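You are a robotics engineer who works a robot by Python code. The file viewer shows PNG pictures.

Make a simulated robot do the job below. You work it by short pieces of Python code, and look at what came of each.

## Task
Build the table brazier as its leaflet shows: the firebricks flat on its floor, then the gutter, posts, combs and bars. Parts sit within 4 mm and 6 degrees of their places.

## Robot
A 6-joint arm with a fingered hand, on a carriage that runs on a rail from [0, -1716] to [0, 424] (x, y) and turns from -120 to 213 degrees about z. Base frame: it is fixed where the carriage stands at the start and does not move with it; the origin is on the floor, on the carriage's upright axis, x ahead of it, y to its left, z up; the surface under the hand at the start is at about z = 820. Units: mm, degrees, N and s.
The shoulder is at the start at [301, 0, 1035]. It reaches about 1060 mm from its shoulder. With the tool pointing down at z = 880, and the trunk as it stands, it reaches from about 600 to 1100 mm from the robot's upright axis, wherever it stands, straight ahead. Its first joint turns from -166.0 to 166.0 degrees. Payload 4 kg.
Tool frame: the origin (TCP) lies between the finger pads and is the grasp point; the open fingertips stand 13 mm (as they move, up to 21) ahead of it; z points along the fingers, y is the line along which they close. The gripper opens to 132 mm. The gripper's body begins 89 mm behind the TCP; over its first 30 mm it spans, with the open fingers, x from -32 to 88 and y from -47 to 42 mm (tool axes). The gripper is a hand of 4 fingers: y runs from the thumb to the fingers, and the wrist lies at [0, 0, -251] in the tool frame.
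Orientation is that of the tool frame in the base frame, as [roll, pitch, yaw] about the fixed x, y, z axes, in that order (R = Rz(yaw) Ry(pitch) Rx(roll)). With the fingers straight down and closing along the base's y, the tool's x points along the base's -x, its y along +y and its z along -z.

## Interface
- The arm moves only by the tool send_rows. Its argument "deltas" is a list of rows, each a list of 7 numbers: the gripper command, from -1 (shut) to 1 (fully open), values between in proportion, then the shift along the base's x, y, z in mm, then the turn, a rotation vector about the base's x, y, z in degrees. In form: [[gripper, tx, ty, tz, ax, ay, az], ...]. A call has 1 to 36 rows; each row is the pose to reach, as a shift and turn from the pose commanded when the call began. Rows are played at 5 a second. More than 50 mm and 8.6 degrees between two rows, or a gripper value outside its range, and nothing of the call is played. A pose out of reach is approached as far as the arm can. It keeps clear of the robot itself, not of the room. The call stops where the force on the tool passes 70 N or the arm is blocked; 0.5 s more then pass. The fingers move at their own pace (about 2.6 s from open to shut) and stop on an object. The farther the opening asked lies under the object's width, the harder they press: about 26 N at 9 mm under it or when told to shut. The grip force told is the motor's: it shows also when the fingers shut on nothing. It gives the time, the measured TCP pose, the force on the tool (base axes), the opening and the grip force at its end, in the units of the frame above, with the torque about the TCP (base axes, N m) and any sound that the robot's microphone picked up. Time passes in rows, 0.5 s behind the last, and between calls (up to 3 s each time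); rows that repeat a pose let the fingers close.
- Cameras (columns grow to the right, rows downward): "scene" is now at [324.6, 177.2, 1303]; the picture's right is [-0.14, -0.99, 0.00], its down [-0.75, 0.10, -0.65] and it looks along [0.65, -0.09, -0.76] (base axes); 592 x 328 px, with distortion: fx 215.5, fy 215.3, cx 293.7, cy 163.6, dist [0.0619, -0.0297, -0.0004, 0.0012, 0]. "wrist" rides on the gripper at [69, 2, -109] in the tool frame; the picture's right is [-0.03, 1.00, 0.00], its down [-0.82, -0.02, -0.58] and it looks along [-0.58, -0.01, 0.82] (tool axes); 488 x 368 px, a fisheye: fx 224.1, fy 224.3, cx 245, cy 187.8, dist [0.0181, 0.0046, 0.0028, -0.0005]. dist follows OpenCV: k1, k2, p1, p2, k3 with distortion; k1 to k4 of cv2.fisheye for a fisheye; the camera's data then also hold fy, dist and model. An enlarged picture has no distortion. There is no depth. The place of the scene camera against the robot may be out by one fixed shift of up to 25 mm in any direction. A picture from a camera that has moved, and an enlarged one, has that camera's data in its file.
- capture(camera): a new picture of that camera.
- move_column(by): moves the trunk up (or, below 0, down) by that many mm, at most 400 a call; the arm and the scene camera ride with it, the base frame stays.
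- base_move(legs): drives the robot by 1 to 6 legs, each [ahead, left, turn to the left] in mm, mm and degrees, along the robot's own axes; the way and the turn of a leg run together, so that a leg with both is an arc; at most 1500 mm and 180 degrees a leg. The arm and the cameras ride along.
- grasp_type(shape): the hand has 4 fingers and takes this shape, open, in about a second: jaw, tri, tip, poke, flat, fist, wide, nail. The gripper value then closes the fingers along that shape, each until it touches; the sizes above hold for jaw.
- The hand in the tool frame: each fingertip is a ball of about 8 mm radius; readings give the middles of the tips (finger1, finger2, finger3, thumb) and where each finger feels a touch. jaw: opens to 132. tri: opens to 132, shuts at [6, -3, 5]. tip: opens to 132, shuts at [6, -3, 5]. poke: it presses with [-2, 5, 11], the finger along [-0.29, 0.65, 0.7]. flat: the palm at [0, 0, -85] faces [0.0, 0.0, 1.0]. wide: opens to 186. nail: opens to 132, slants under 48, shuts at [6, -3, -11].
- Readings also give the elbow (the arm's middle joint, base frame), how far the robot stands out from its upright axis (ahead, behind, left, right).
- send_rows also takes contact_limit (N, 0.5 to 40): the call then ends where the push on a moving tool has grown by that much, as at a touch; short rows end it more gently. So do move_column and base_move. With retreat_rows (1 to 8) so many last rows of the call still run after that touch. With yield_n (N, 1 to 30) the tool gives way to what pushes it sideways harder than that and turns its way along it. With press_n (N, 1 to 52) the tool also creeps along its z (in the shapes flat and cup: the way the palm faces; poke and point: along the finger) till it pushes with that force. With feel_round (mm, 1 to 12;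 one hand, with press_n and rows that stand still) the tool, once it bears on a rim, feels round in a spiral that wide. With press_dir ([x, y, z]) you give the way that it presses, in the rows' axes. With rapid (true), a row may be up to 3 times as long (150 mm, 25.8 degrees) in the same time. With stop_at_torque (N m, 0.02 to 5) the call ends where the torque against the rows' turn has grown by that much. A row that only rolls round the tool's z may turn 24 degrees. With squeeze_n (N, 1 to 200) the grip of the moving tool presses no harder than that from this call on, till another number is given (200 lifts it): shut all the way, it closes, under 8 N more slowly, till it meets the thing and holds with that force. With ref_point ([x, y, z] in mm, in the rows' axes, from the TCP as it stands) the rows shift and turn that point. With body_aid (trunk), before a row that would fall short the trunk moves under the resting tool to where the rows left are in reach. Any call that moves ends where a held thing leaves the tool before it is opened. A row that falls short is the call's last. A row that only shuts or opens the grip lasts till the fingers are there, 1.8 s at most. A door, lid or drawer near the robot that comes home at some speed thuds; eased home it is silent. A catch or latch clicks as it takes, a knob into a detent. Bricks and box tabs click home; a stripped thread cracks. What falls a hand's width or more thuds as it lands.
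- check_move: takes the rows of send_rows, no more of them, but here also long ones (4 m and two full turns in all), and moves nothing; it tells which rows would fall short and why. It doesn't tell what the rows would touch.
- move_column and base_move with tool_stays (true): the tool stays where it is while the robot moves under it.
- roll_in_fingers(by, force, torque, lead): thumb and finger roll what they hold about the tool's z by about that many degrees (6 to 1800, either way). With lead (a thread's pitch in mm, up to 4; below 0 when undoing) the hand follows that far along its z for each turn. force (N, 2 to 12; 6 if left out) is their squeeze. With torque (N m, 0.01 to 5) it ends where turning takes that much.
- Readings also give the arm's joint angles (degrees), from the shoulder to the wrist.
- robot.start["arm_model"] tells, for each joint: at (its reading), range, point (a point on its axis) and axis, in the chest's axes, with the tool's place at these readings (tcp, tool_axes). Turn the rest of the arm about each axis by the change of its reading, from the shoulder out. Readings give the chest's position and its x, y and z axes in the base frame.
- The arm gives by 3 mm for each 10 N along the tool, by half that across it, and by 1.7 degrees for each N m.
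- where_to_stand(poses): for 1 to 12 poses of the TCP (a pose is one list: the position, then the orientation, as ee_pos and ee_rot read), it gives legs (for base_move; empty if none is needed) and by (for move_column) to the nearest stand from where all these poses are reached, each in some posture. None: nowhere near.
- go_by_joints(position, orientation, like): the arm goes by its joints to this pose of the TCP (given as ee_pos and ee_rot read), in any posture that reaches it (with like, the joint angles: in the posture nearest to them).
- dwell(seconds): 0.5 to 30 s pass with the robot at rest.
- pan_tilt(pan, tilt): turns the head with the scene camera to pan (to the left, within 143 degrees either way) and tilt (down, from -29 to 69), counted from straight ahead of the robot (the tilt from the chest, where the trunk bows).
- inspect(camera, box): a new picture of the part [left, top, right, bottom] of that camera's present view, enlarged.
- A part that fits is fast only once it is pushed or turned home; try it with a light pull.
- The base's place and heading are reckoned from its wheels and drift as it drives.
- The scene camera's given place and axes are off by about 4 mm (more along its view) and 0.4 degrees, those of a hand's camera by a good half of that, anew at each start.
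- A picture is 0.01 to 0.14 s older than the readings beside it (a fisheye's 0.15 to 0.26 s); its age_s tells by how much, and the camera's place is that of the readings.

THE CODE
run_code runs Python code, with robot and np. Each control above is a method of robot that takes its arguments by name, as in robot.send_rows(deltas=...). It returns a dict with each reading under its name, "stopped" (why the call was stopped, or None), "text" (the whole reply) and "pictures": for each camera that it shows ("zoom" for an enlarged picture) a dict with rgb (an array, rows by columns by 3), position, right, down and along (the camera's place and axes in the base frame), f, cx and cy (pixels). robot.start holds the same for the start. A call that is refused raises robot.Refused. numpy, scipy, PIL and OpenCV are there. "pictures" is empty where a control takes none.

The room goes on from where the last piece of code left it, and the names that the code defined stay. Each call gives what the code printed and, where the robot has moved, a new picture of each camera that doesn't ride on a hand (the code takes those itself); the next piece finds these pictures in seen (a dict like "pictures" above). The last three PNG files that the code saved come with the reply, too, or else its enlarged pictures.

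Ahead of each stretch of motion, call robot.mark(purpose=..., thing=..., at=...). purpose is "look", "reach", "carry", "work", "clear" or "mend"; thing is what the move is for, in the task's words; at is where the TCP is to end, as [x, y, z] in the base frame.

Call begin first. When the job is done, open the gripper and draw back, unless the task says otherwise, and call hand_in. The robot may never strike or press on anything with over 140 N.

Request:
begin()

```text
The code runs in /workdir/runs/start0.
time: 0.0
ee_pos: [694.0, -276.9, 1164.1]
ee_rot: [179.9, 0.0, 180.0]
wrist_force: [-0.2, -0.3, 0.1]
wrist_torque: [0.0, 0.04, 0.0]
finger_gap: 132.1
grip_force: 0.0
shape: jaw
fingertips: [[17.8, 74.4, 5.0], [-17.9, 74.0, 4.8], [-18.2, -74.0, 4.6], [17.6, -75.0, 5.9]]
joint angles: [35.1, 8.9, 0.0, 92.1, 0.0, 79.0, -125.1]
elbow: [385.9, -61.9, 1447.1]
trunk travel left (down, up): [-350.0, 278.0]
robot x, y, heading: [-2.5, 0.9, 0.0]
stands out: [749.0, 300.0, 654.0, 1946.0]
chest position: [301.5, -0.2, 1035.3]
chest axes: [[1.0, 0.0, 0.0], [0.0, 1.0, 0.0], [0.0, 0.0, 1.0]]
head pan, tilt: [-7.8, 49.4]
at 0 s; pictures: scene
```

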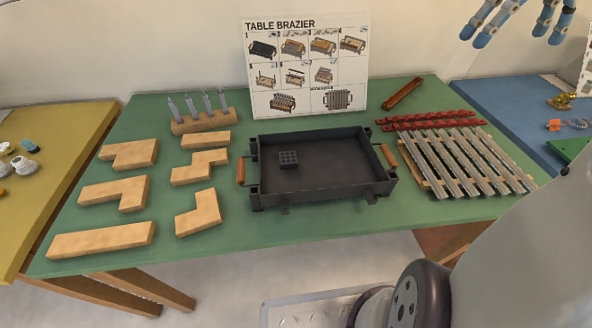

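```python
print(robot.start.keys())
for k,v in robot.start.items():
    if k not in('pictures',): print(k, v)
p=robot.start['pictures']['scene']
print({k:v for k,v in p.items() if k!='rgb'})
from PIL import Image
r=robot.inspect(camera='scene',box=[238,10,378,125])
print(r['text'])
z=r['pictures']['zoom']; print(z['rgb'].shape, {k:v for k,v in z.items() if k!='rgb'})
Image.fromarray(z['rgb']).save('leaflet.png')
```

```text
dict_keys(['stopped', 'text', 'time', 'ee_pos', 'ee_rot', 'wrist_force', 'wrist_torque', 'finger_gap', 'grip_force', 'shape', 'fingertips', 'joint angles', 'elbow', 'trunk travel left (down, up)', 'robot x, y, heading', 'stands out', 'chest position', 'chest axes', 'head pan, tilt', 'pictures', 'arm_model'])
stopped None
text time: 0.0
ee_pos: [694.0, -276.9, 1164.1]
ee_rot: [179.9, 0.0, 180.0]
wrist_force: [-0.2, -0.3, 0.1]
wrist_torque: [0.0, 0.04, 0.0]
finger_gap: 132.1
grip_force: 0.0
shape: jaw
fingertips: [[17.8, 74.4, 5.0], [-17.9, 74.0, 4.8], [-18.2, -74.0, 4.6], [17.6, -75.0, 5.9]]
joint angles: [35.1, 8.9, 0.0, 92.1, 0.0, 79.0, -125.1]
elbow: [385.9, -61.9, 1447.1]
trunk travel left (down, up): [-350.0, 278.0]
robot x, y, heading: [-2.5, 0.9, 0.0]
stands out: [749.0, 300.0, 654.0, 1946.0]
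chest position: [301.5, -0.2, 1035.3]
chest axes: [[1.0, 0.0, 0.0], [0.0, 1.0, 0.0], [0.0, 0.0, 1.0]]
head pan, tilt: [-7.8, 49.4]
time 0.0
ee_pos [694.0, -276.9, 1164.1]
ee_rot [179.9, 0.0, 180.0]
wrist_force [-0.2, -0.3, 0.1]
wrist_torque [0.0, 0.04, 0.0]
finger_gap 132.1
grip_force 0.0
shape jaw
fingertips [[17.8, 74.4, 5.0], [-17.9, 74.0, 4.8], [-18.2, -74.0, 4.6], [17.6, -75.0, 5.9]]
joint angles [35.1, 8.9, 0.0, 92.1, 0.0, 79.0, -125.1]
elbow [385.9, -61.9, 1447.1]
trunk travel left (down, up) [-350.0, 278.0]
robot x, y, heading [-2.5, 0.9, 0.0]
stands out [749.0, 300.0, 654.0, 1946.0]
chest position [301.5, -0.2, 1035.3]
chest axes [[1.0, 0.0, 0.0], [0.0, 1.0, 0.0], [0.0, 0.0, 1.0]]
head pan, tilt [-7.8, 49.4]
arm_model {'at': [35.11, 8.93, 0.0, 92.07, -0.01, 78.99, -125.11], 'range': [[-164.0, 164.0], [-84.0, 118.0], [0.0, 0.0], [2.0, 147.0], [-164.0, 164.0], [-115.0, 115.0], [-172.0, 172.0]], 'point': [[0.0, 0.0, -162.5], [0.0, 0.0, 0.0], [16.2, -11.4, 125.7], [86.2, -60.6, 412.6], [189.1, -132.9, 429.0], [394.4, -277.3, 380.2], [394.4, -277.3, 310.2]], 'axis': [[0.0, 0.0, -1.0], [0.5751, 0.818, 0.0], [0.0, 0.0, 0.0], [0.5751, 0.818, 0.0], [0.803, -0.5646, -0.1908], [0.5751, 0.8181, -0.0001], [0.0, -0.0001, -1.0]], 'slides': [False, False, False, False, False, False, False], 'tcp': [394.4, -277.3, 128.9], 'tool_axes': [[-1.0, -0.0001, 0.0], [-0.0001, 1.0, -0.0001], [0.0, -0.0001, -1.0]]}
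{'position': array([ 324.6,  177.2, 1303. ]), 'right': array([-0.136 , -0.9907,  0.    ]), 'down': array([-0.7518,  0.1032, -0.6513]), 'along': array([ 0.6453, -0.0886, -0.7588]), 'f': 215.5, 'cx': 293.7, 'cy': 163.6, 'fy': 215.3, 'dist': array([ 0.0619, -0.0297, -0.0004,  0.0012,  0.    ]), 'model': 'radial', 'age_s': 0.017}
2.93 times; it has an f, cx and cy of its own
(328, 592, 3) {'position': array([ 324.6,  177.2, 1303. ]), 'right': array([-0.136 , -0.9907,  0.    ]), 'down': array([-0.7518,  0.1032, -0.6513]), 'along': array([ 0.6453, -0.0886, -0.7588]), 'f': 631.5, 'cx': 255.0, 'cy': 439.9, 'age_s': 0.017}
at 0 s; pictures: leaflet.png
```

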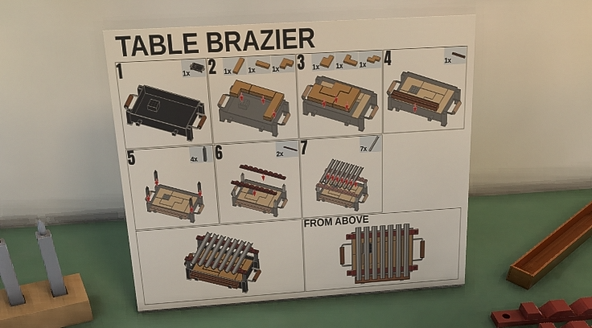

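```python
import cv2
def zoom(box,name=None,cam='scene',up=2):
    r=robot.inspect(camera=cam,box=box)
    z=r['pictures']['zoom']
    if name:
        im=Image.fromarray(z['rgb']); im=im.resize((int(im.width*up),int(im.height*up)),Image.LANCZOS); im.save(name)
    return z
z=zoom([244,28,314,64],'a.png')
z=zoom([300,25,370,63],'b.png')
z=zoom([250,58,345,90],'c.png')
```

```text
at 0 s; pictures: a.png, b.png, c.png
```

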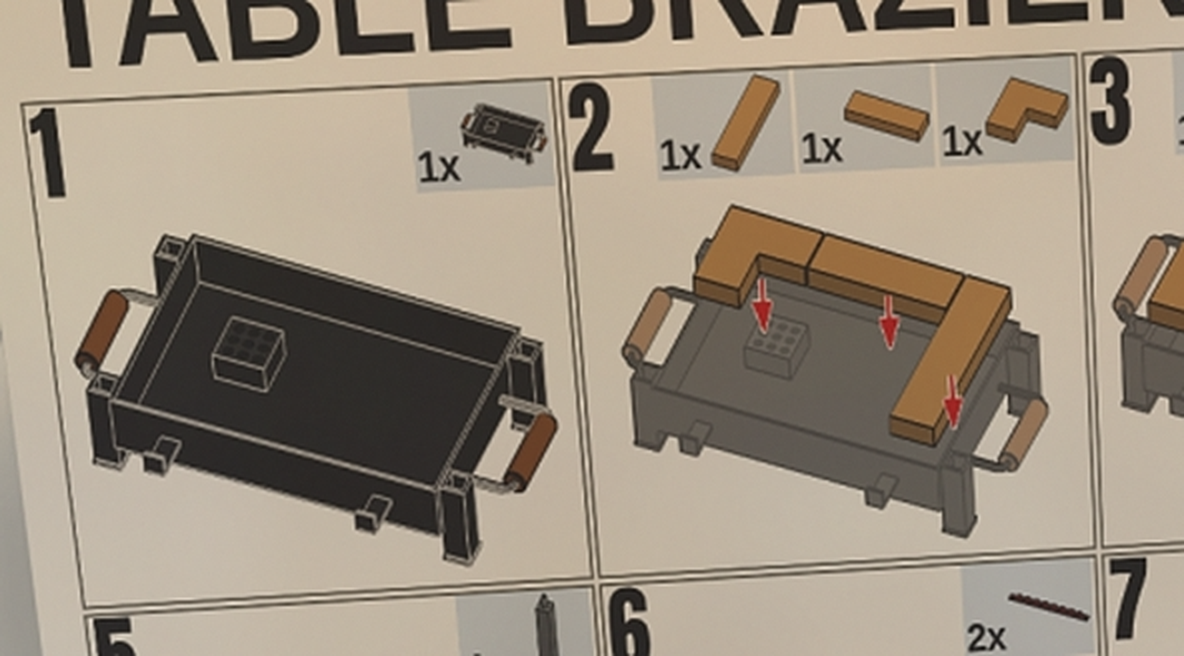

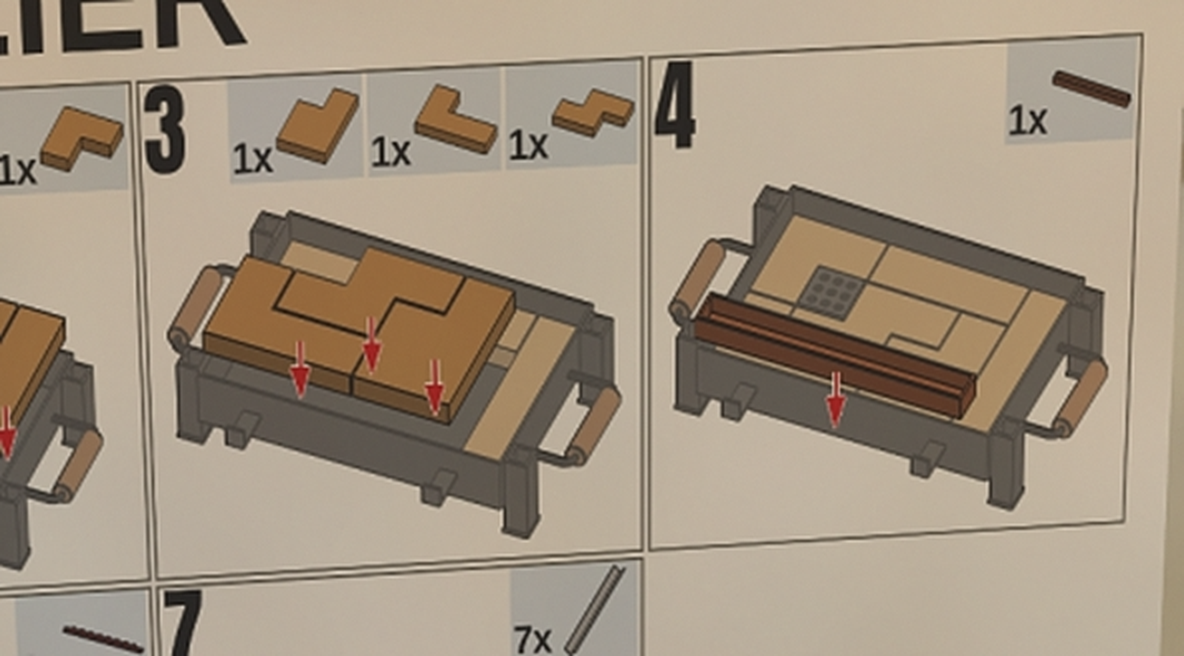

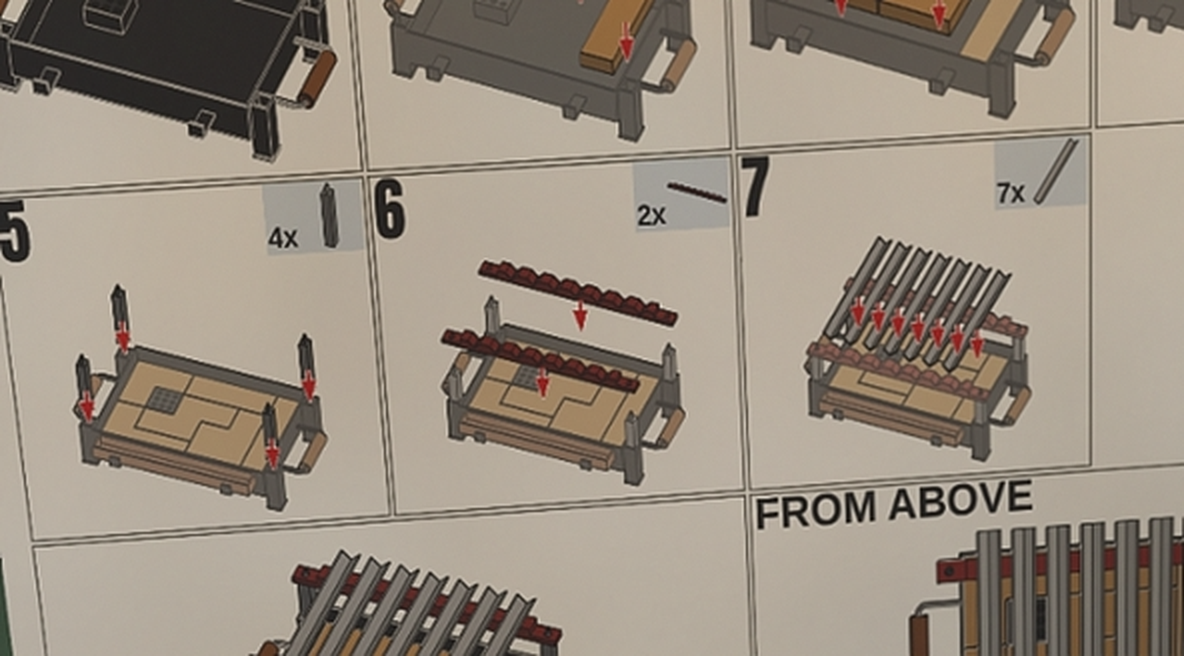

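```python
z=zoom([252,86,312,119],'a.png')
z=zoom([308,82,368,115],'b.png')
z=zoom([249,60,309,93],'c.png')
```

```text
at 0 s; pictures: a.png, b.png, c.png
```

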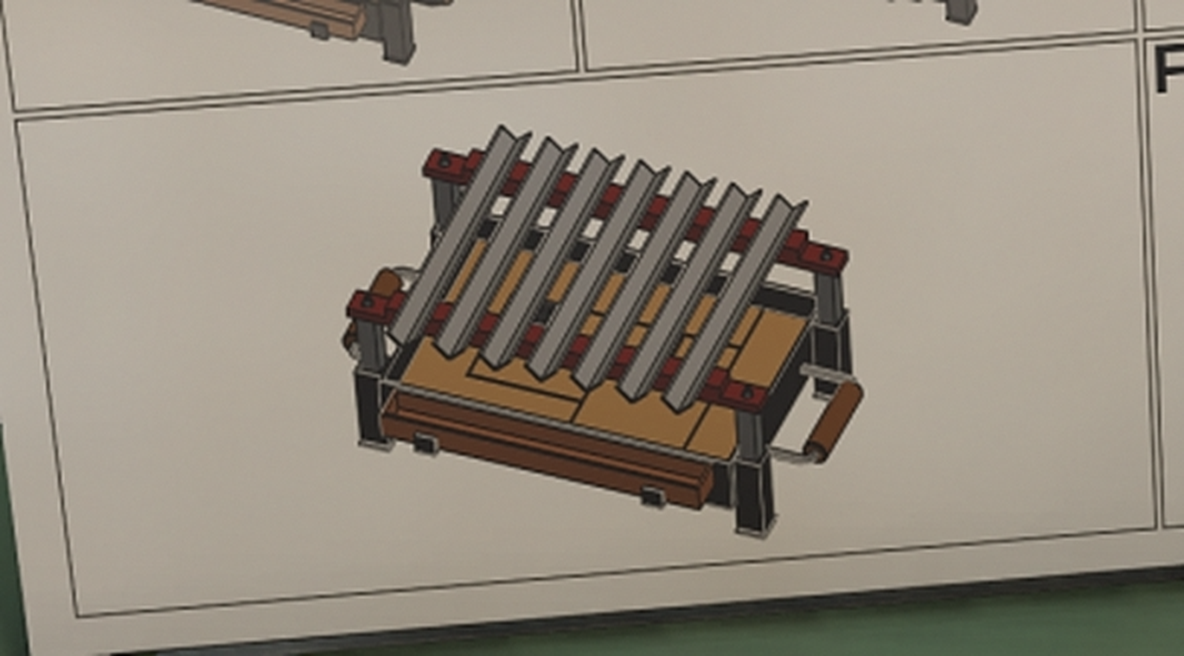

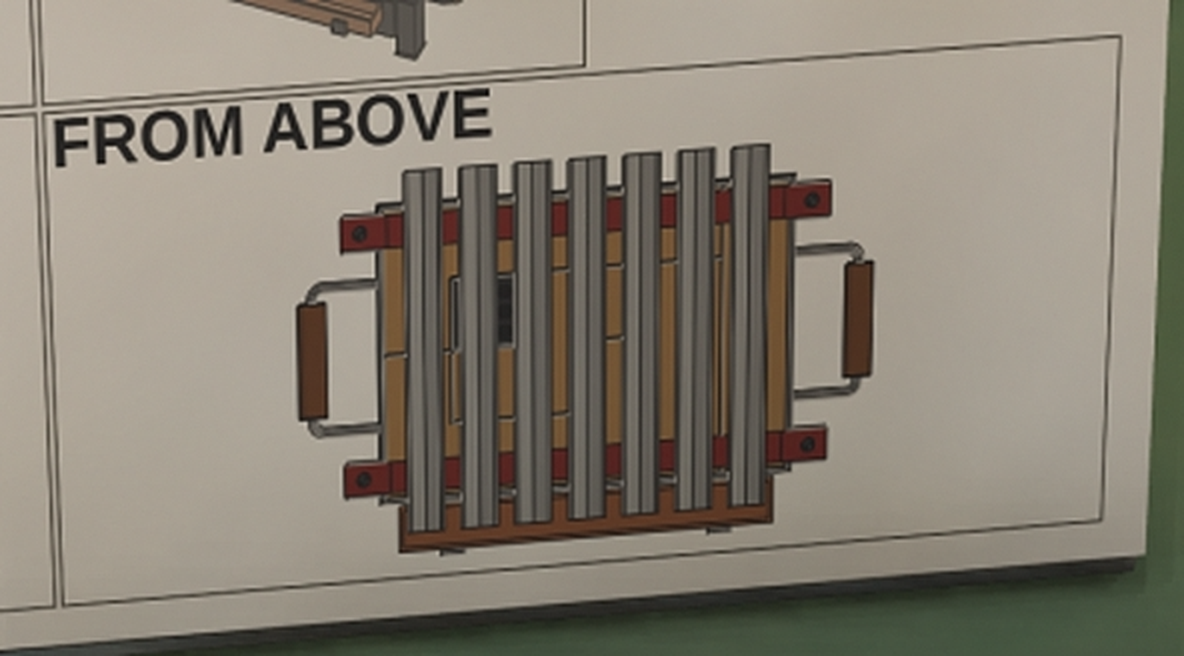

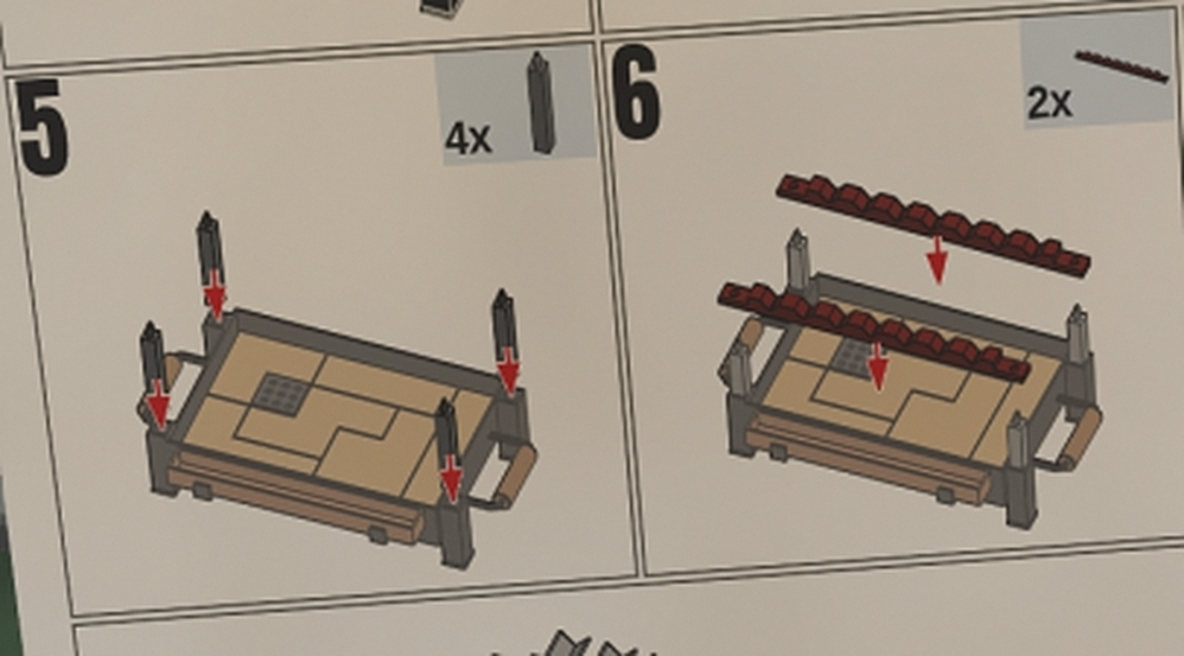

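```python
z=zoom([228,115,408,220],'a.png')
z=zoom([30,115,250,270],'b.png')
z=zoom([365,70,550,205],'c.png')
```

```text
at 0 s; pictures: a.png, b.png, c.png
```

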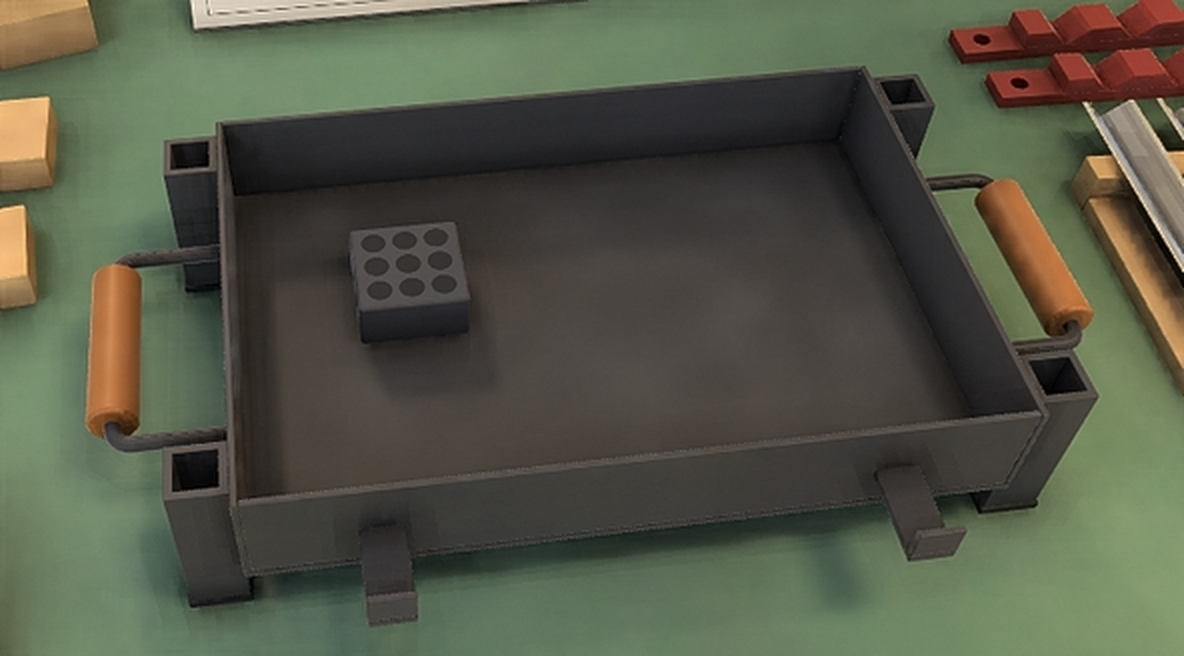

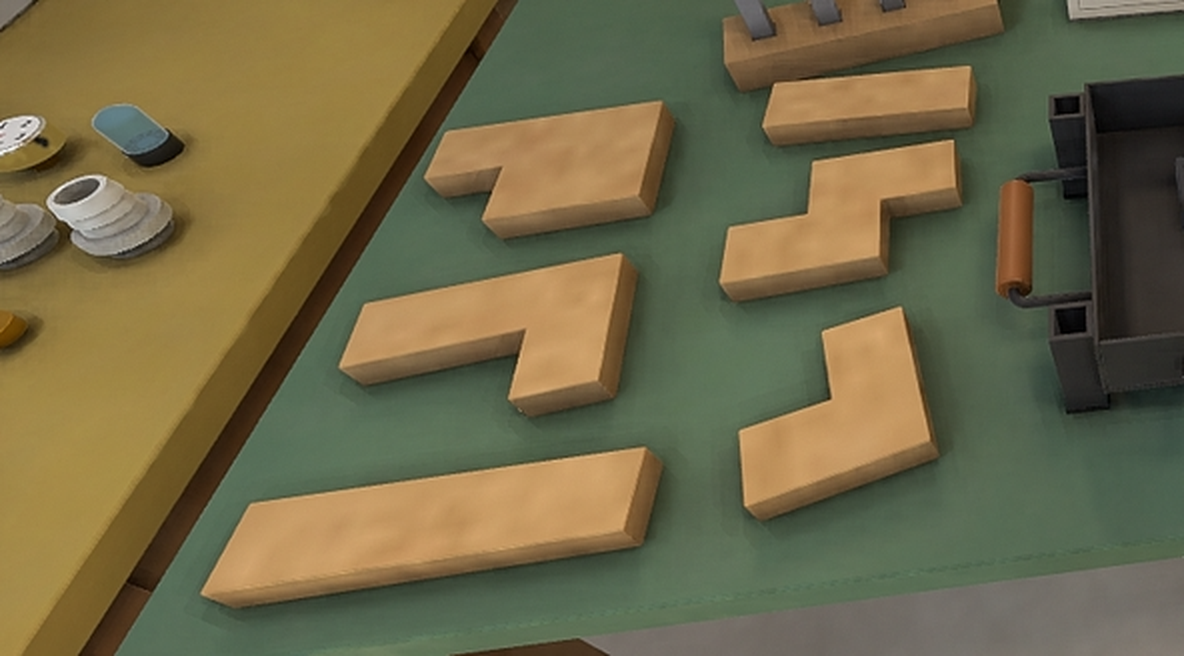

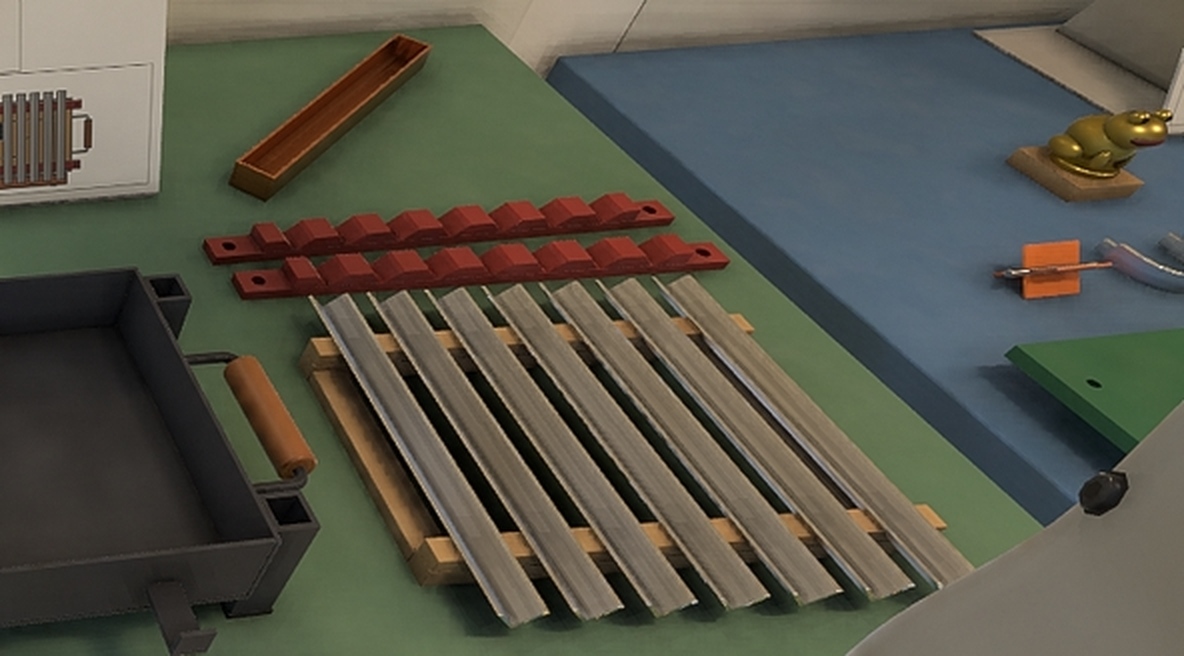

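```python
z=zoom([155,80,253,140],'a.png')
z=zoom([370,95,500,140],'b.png')
r=robot.capture(camera='wrist'); w=r['pictures']['wrist']
print({k:v for k,v in w.items() if k!='rgb'})
Image.fromarray(w['rgb']).resize((976,736),Image.LANCZOS).save('c.png')
```

```text
{'position': array([ 624.4, -275. , 1273.1]), 'right': array([ 2.590e-02,  9.997e-01, -3.000e-04]), 'down': array([ 0.8167, -0.0209,  0.5768]), 'along': array([ 0.5766, -0.0152, -0.8169]), 'f': 224.1, 'cx': 245.0, 'cy': 187.8, 'fy': 224.3, 'dist': array([ 0.0181,  0.0046,  0.0028, -0.0005]), 'model': 'fisheye', 'age_s': 0.204}
at 0 s; pictures: a.png, b.png, c.png
```

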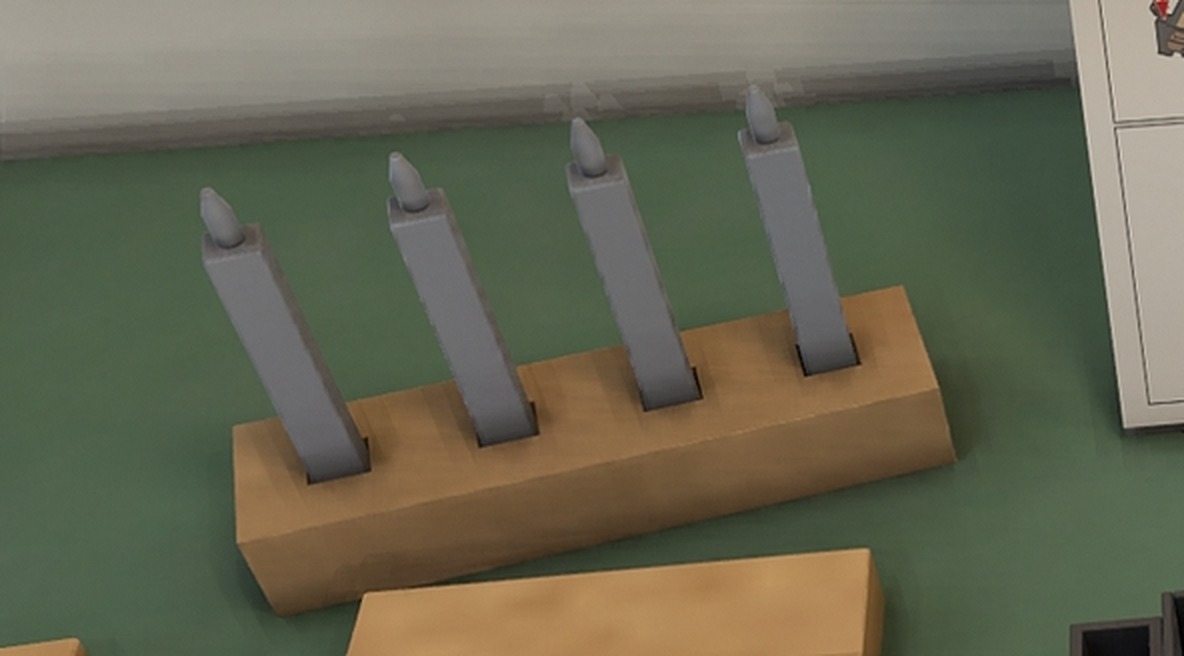

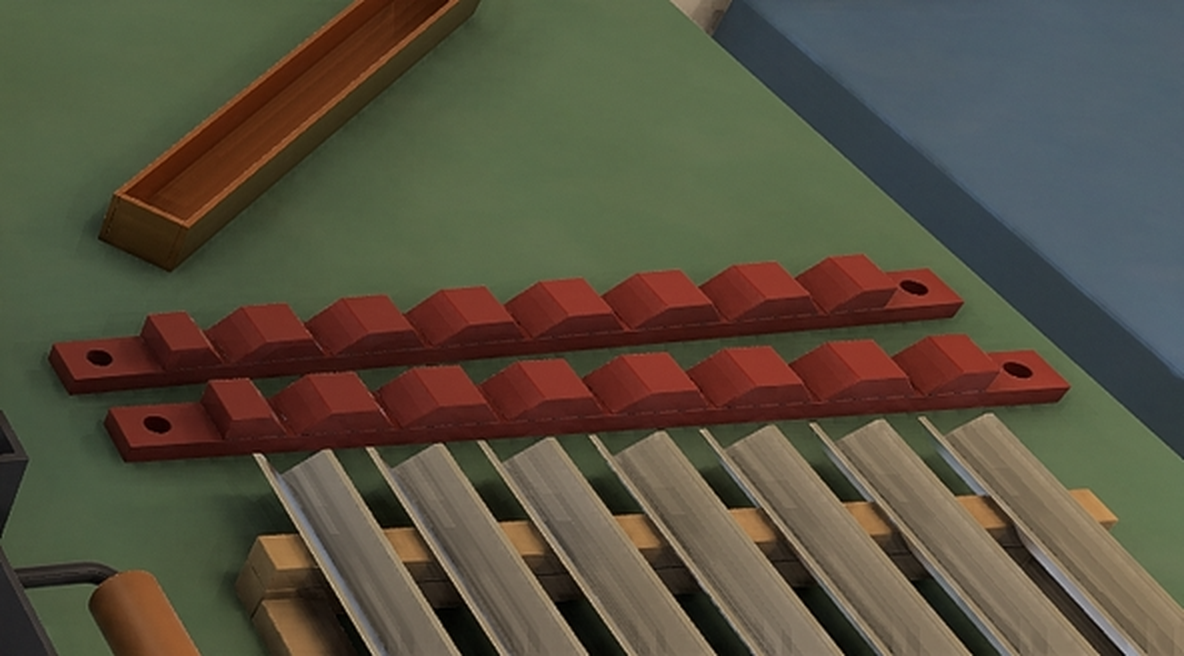

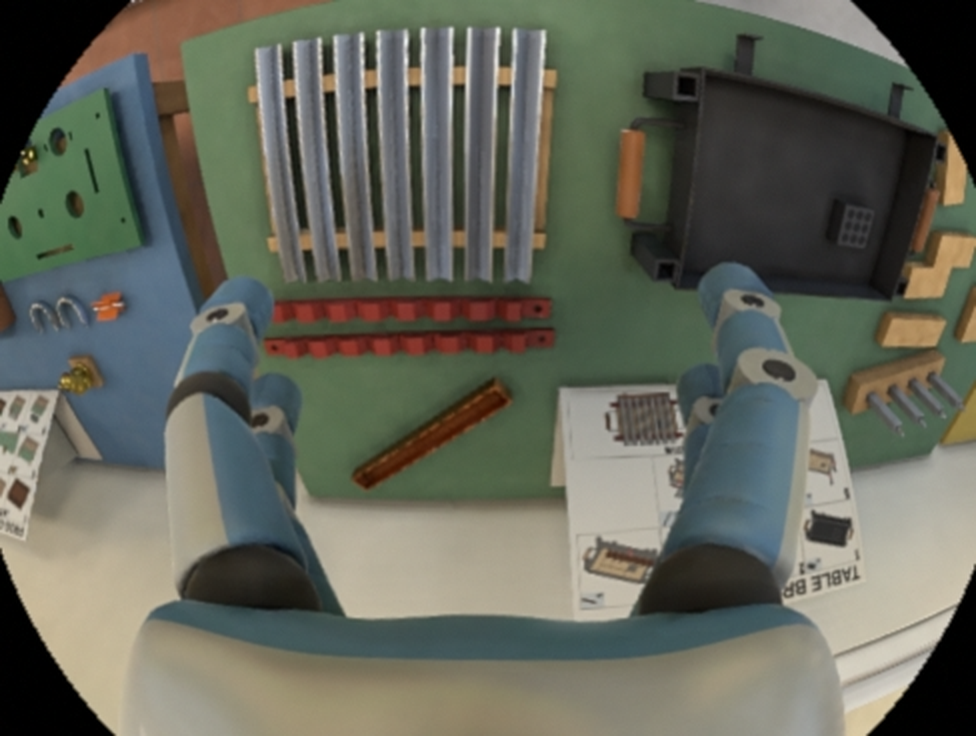

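```python
from scipy.spatial.transform import Rotation as Rot
from scipy.optimize import least_squares
from PIL import ImageDraw
import pickle
np.set_printoptions(precision=2,suppress=True,linewidth=150)
def camR(p): return np.array([p['right'],p['down'],p['along']],float)
def proj(p,X):
    X=np.atleast_2d(np.array(X,float)); c=(X-p['position'])@camR(p).T
    m=p.get('model'); fy=p.get('fy',p['f'])
    if m=='fisheye':
        r=np.hypot(c[:,0],c[:,1]); th=np.arctan2(r,c[:,2]); k=p['dist']
        td=th*(1+k[0]*th**2+k[1]*th**4+k[2]*th**6+k[3]*th**8); s=td/np.maximum(r,1e-9)
        x,y=c[:,0]*s,c[:,1]*s
    else:
        x,y=c[:,0]/c[:,2],c[:,1]/c[:,2]
        if m=='radial':
            k1,k2,p1,p2,k3=p['dist']; r2=x*x+y*y; g=1+k1*r2+k2*r2**2+k3*r2**3
            x,y=x*g+2*p1*x*y+p2*(r2+2*x*x), y*g+p1*(r2+2*y*y)+2*p2*x*y
    return np.c_[p['cx']+p['f']*x,p['cy']+fy*y]
def ray(p,uv):
    uv=np.atleast_2d(np.array(uv,float)); m=p.get('model'); fy=p.get('fy',p['f'])
    K=np.array([[p['f'],0,p['cx']],[0,fy,p['cy']],[0,0,1]])
    if m=='fisheye':
        x=(uv[:,0]-p['cx'])/p['f']; y=(uv[:,1]-p['cy'])/fy; td=np.hypot(x,y); th=td.copy(); k=p['dist']
        for _ in range(20): th=td/(1+k[0]*th**2+k[1]*th**4+k[2]*th**6+k[3]*th**8)
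        d=np.c_[np.sin(th)*x/np.maximum(td,1e-9),np.sin(th)*y/np.maximum(td,1e-9),np.cos(th)]
    elif m=='radial':
        n=cv2.undistortPoints(uv.reshape(-1,1,2),K,np.array(p['dist'])).reshape(-1,2); d=np.c_[n,np.ones(len(n))]
    else: d=np.c_[(uv[:,0]-p['cx'])/p['f'],(uv[:,1]-p['cy'])/fy,np.ones(len(uv))]
    d=d@camR(p); return d/np.linalg.norm(d,axis=1,keepdims=True)
def onz(p,uv,z):
    d=ray(p,uv); t=(z-p['position'][2])/d[:,2]; return p['position']+d*t[:,None]
def tri(obs):
    A=np.zeros((3,3));b=np.zeros(3)
    for p,uv in obs:
        d=ray(p,uv)[0]; M=np.eye(3)-np.outer(d,d); A+=M; b+=M@p['position']
    X=np.linalg.solve(A,b)
    return X,[float(np.linalg.norm(np.cross(X-p['position'],ray(p,uv)[0]))) for p,uv in obs]
def tiles(cam,x0,y0,x1,y1,w,h,ov=0.85):
    T=[]
    nx=max(1,int(np.ceil((x1-x0-w)/(w*ov)))+1); ny=max(1,int(np.ceil((y1-y0-h)/(h*ov)))+1)
    for y in np.linspace(y0,y1-h,ny):
        for x in np.linspace(x0,x1-w,nx):
            T.append(robot.inspect(camera=cam,box=[int(x),int(y),int(x+w),int(y+h)])['pictures']['zoom'])
    return T
z=robot.inspect(camera='wrist',box=[300,10,480,160]); print(z['text']); z=z['pictures']['zoom']; print({k:v for k,v in z.items() if k!='rgb'},z['rgb'].shape)
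Image.fromarray(z['rgb']).resize((976,736),Image.LANCZOS).save('a.png')
z=zoom([450,0,592,70],'b.png')
print({k:v for k,v in z.items() if k!='rgb'})
```

```text
1.08 times; it has an f, cx and cy of its own
{'position': array([ 624.4, -275. , 1273.1]), 'right': array([ 0.03,  1.  , -0.  ]), 'down': array([ 0.82, -0.02,  0.58]), 'along': array([ 0.58, -0.02, -0.82]), 'f': 241.9, 'cx': -30.9, 'cy': 518.5, 'age_s': 0.204} (488, 488, 3)
{'position': array([ 324.6,  177.2, 1303. ]), 'right': array([-0.14, -0.99,  0.  ]), 'down': array([-0.75,  0.1 , -0.65]), 'along': array([ 0.65, -0.09, -0.76]), 'f': 783.9, 'cx': -548.8, 'cy': 641.9, 'age_s': 0.017}
at 0 s; pictures: a.png, b.png
```

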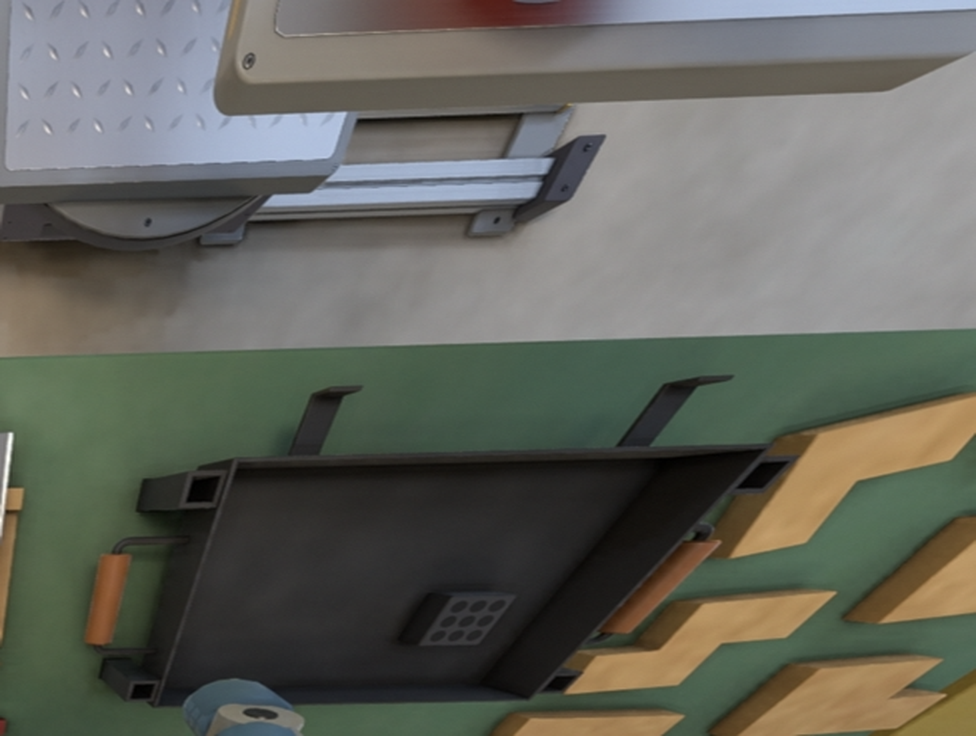

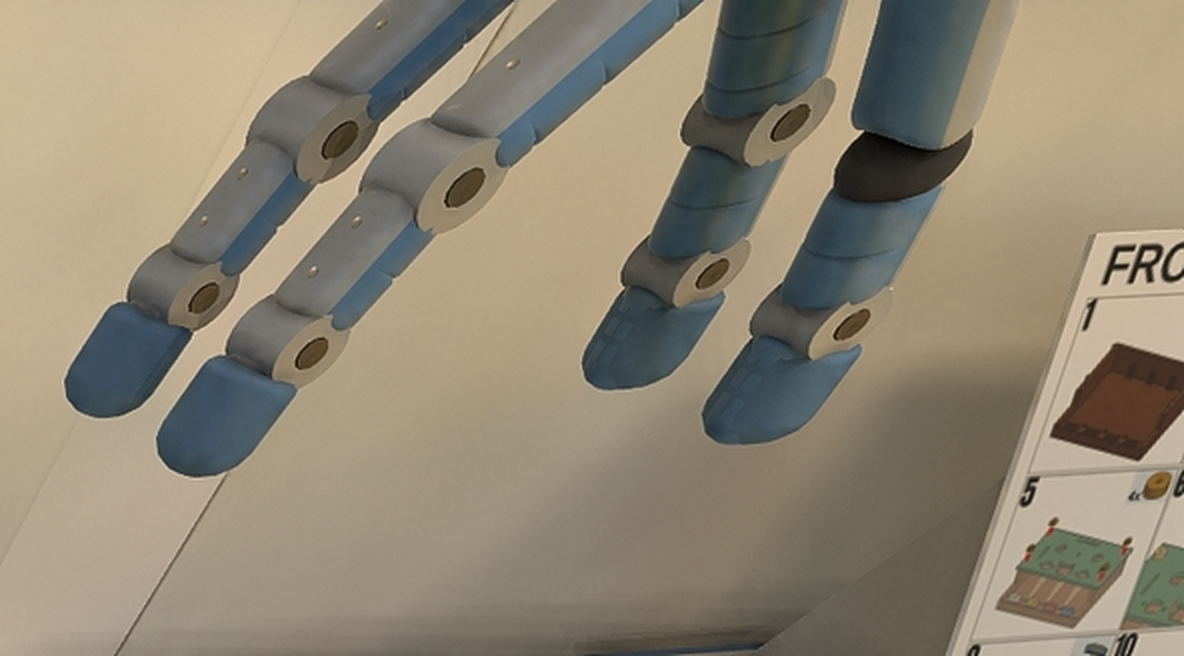

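```python
S0=tiles('scene',15,60,565,290,98,54)
S0h=tiles('scene',450,0,592,54,98,54)
W0=tiles('wrist',70,0,488,290,70,70)
print(len(S0),len(W0),S0[0]['f'],[round(t['f']) for t in W0])
def sample(T,X):
    X=np.array(X,float); out=np.zeros((len(X),3),np.float32); best=np.zeros(len(X))
    for t in T:
        c=(X-t['position'])@camR(t).T
        uv=proj(t,X); h,w=t['rgb'].shape[:2]
        m=np.minimum(np.minimum(uv[:,0],w-1-uv[:,0]),np.minimum(uv[:,1],h-1-uv[:,1])); m[c[:,2]<=1]=-1
        m=np.where(m>0,np.minimum(m,40)*t['f']+m,-1)
        ok=m>best
        if ok.any():
            from scipy.ndimage import map_coordinates
            for ch in range(3): out[ok,ch]=map_coordinates(t['rgb'][:,:,ch].astype(np.float32),[uv[ok,1],uv[ok,0]],order=1)
            best[ok]=m[ok]
    return out
def ortho(T,x0,x1,y0,y1,z,s,name=None,grid=50,gain=1.0,gamma=1.0,pts=None,lines=None):
    # up = +x, left = +y
    H=int((x1-x0)*s);Wd=int((y1-y0)*s)
    xs=x1-np.arange(H)/s; ys=y1-np.arange(Wd)/s
    XX,YY=np.meshgrid(xs,ys,indexing='ij')
    im=sample(T,np.c_[XX.ravel(),YY.ravel(),np.full(XX.size,z)]).reshape(H,Wd,3)
    im=np.clip(255*(im*gain/255)**gamma,0,255).astype(np.uint8)
    if name:
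        I=Image.fromarray(im); d=ImageDraw.Draw(I,'RGBA')
        if grid:
            for x in np.arange(np.ceil(x0/grid)*grid,x1,grid):
                v=(x1-x)*s; d.line([0,v,Wd,v],fill=(255,255,0,70)); d.text((2,v),str(int(x)),fill=(255,255,0))
            for y in np.arange(np.ceil(y0/grid)*grid,y1,grid):
                u=(y1-y)*s; d.line([u,0,u,H],fill=(255,255,0,70)); d.text((u+2,2),str(int(y)),fill=(255,255,0))
        if pts is not None:
            for q in pts:
                u,v=(y1-q[1])*s,(x1-q[0])*s; d.line([u-4,v,u+4,v],fill=(255,0,255)); d.line([u,v-4,u,v+4],fill=(255,0,255))
        if lines is not None:
            for L in lines: d.line([((y1-q[1])*s,(x1-q[0])*s) for q in L],fill=(0,255,255,200))
        I.save(name)
    return im
_=ortho(S0,500,1200,-600,800,820,1.0,'a.png')
_=ortho(W0,500,1200,-600,800,820,1.0,'b.png')
```

```text
35 35 1262.4 [580, 763, 906, 884, 734, 320, 346, 790, 1086, 1230, 1209, 1056, 732, 273, 943, 1270, 1461, 1446, 1220, 881, 526, 1006, 1326, 1512, 1494, 1279, 944, 576, 881, 1211, 1375, 1355, 1159, 820, 248]
at 0 s; pictures: a.png, b.png
```

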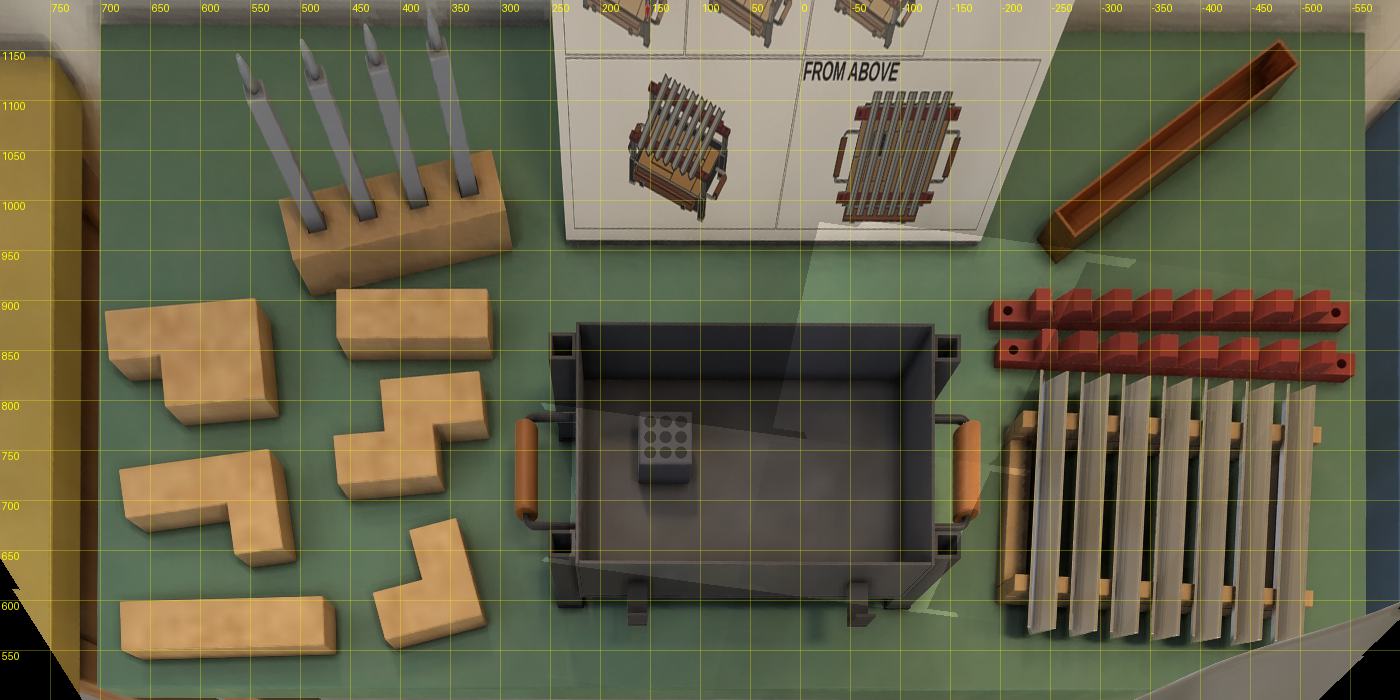

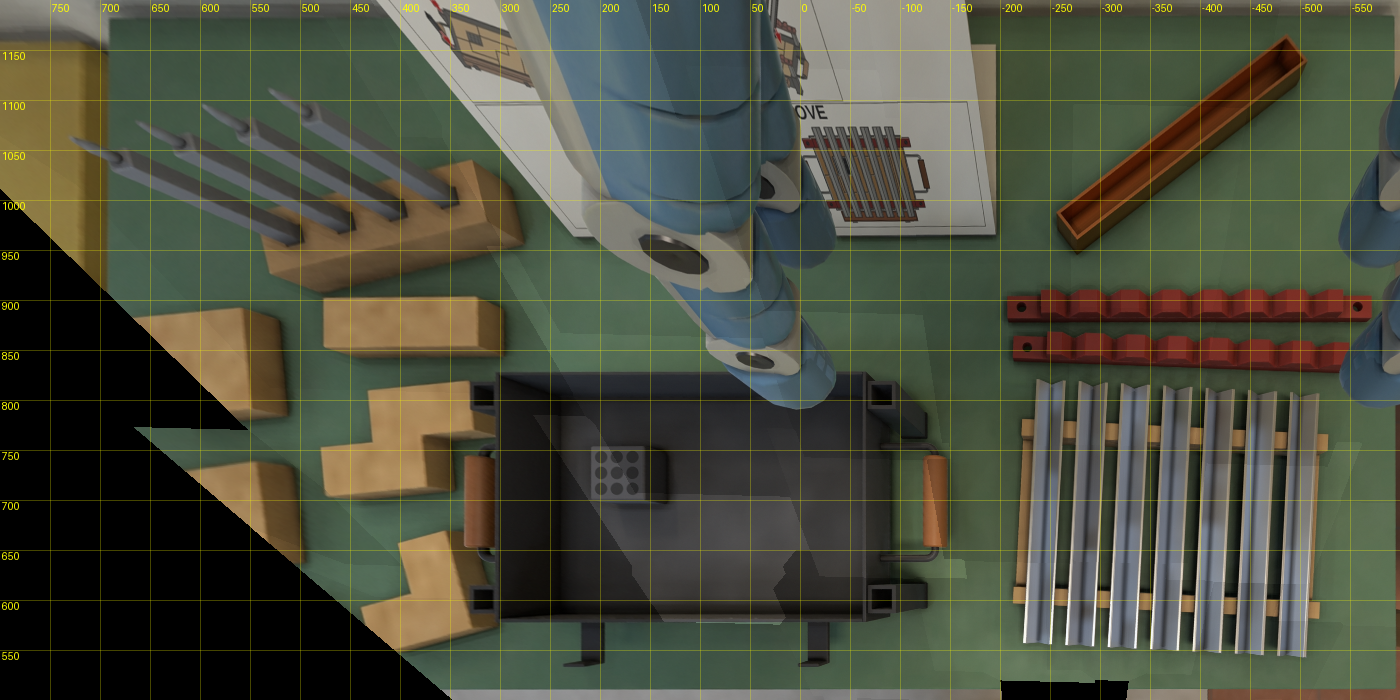

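```python
sc0=robot.start['pictures']['scene']; wr0=w
C=[((1008,311),(1021,307)),((1336,313),(1358,307)),((1013,350),(1027,347)),((665,437),(617,473)),((562,345),(484,395)),((946,347),(881,394)),((562,542),(483,598)),((947,544),(881,597)),((1281,41),(1287,37)),((1297,63),(1306,60)),((336,290),(323,298)),((487,289),(477,297)),((981,241),(995,235)),((492,151),(472,160)),((240,54),(73,139)),((303,40),(138,123)),((367,25),(203,105)),((431,8),(270,89))]
def pd(p,uv):
    X=np.array([1200-uv[1],800-uv[0],820.]); d=X-p['position']; return d/np.linalg.norm(d)
def Rm(rpy): return Rot.from_euler('xyz',rpy,degrees=True).as_matrix()
st=robot.start
tips=np.array(st['ee_pos'])+np.array(st['fingertips'])@Rm(st['ee_rot']).T
print(tips)
zt=zoom([450,0,592,70])
print(proj(zt,tips)*2)
def adj(p,sh,rv=(0,0,0)):
    q=dict(p); R=Rot.from_rotvec(np.radians(rv)).as_matrix()
    q['position']=p['position']+np.array(sh)
    for k in('right','down','along'): q[k]=R@p[k]
    return q
tipuv=np.array([(195,438),(103,381),(618,355),(738,412)])/2
def res(x,show=False):
    r=[]; R=Rot.from_rotvec(np.radians(x[3:6])).as_matrix(); R2=Rot.from_rotvec(np.radians(x[9:12])).as_matrix()
    a=sc0['position']+x[:3]; b=wr0['position']+x[6:9]
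    for s,ww in C:
        d1=R@pd(sc0,s); d2=R2@pd(wr0,ww); n=np.cross(d1,d2); n/=np.linalg.norm(n)
        r.append((b-a)@n/0.8)
        if show:
            t=np.linalg.lstsq(np.c_[d1,-d2],b-a,rcond=None)[0]; print(s,(a+t[0]*d1+b+t[1]*d2)/2,round((b-a)@n,2))
    e=(proj(adj(zt,x[:3],x[3:6]),tips)-tipuv).ravel()
    if show: print(e)
    return np.r_[r,e/3,x[:3]/20,x[3:6]/0.3,x[6:9]/1.5,x[9:12]/0.2]
o=least_squares(res,np.zeros(12)); print(o.x); res(o.x,True)
print(np.sqrt(np.diag(np.linalg.inv(o.jac.T@o.jac))))
```

```text
[[ 676.2  -202.49 1159.23]
 [ 711.9  -202.89 1159.43]
 [ 712.2  -350.89 1159.37]
 [ 676.4  -351.89 1158.07]]
[[295.11 393.57]
 [195.98 337.67]
 [719.62 309.07]
 [847.81 366.11]]
[  0.67 -20.19   6.24  -0.24  -0.13  -0.01  -1.03  -0.77   1.18   0.02   0.06  -0.07]
(1008, 311) [ 881.8  -223.99  836.93] 0.48
(1336, 313) [ 881.71 -549.23  836.52] 0.36
(1013, 350) [ 843.89 -229.51  836.15] -0.04
(665, 437) [711.76 117.91 885.11] -0.59
(562, 345) [770.9  206.17 904.86] -0.33
(946, 347) [ 771.57 -117.32  904.1 ] -0.22
(562, 542) [605.22 206.19 905.56] 0.18
(947, 544) [ 605.41 -117.49  904.45] 0.67
(1281, 41) [1122.71 -473.19  852.79] 0.4
(1297, 63) [1105.37 -492.15  850.02] -0.89
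(336, 290) [883.49 427.95 849.89] 0.33
(487, 289) [884.62 284.24 849.88] -0.4
(981, 241) [ 952.55 -198.65  835.4 ] 0.14
(492, 151) [1005.13  277.59  857.82] 0.27
(240, 54) [935.68 439.47 950.78] -0.42
(303, 40) [947.02 393.08 950.59] -0.14
(367, 25) [959.3  345.88 950.6 ] 0.61
(431, 8) [970.67 297.91 951.07] -0.21
[-0.57  0.24 -0.82 -0.05  1.41 -0.63  2.09  0.16]
[3.74 3.94 2.61 0.17 0.21 0.18 1.17 1.36 1.28 0.16 0.17 0.17]
at 0 s; pictures: 089_zoom.png
```

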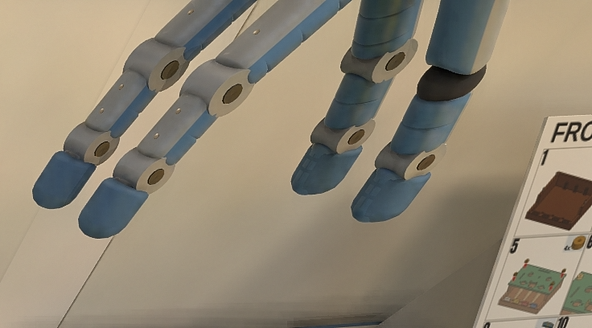

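```python
cal=o.x.copy()
def adjT(T,sh,rv): return [adj(t,sh,rv) for t in T]
S0c=adjT(S0,cal[:3],cal[3:6]); W0c=adjT(W0,cal[6:9],cal[9:12])
_=ortho(S0c,520,920,260,660,850,2.6,'a.png',grid=50)
_=ortho(S0c,520,830,-190,280,905,2.8,'b.png',grid=50,gamma=0.7)
_=ortho(W0c,520,830,-190,280,905,2.8,'c.png',grid=50,gamma=0.7)
```

```text
at 0 s; pictures: a.png, b.png, c.png
```

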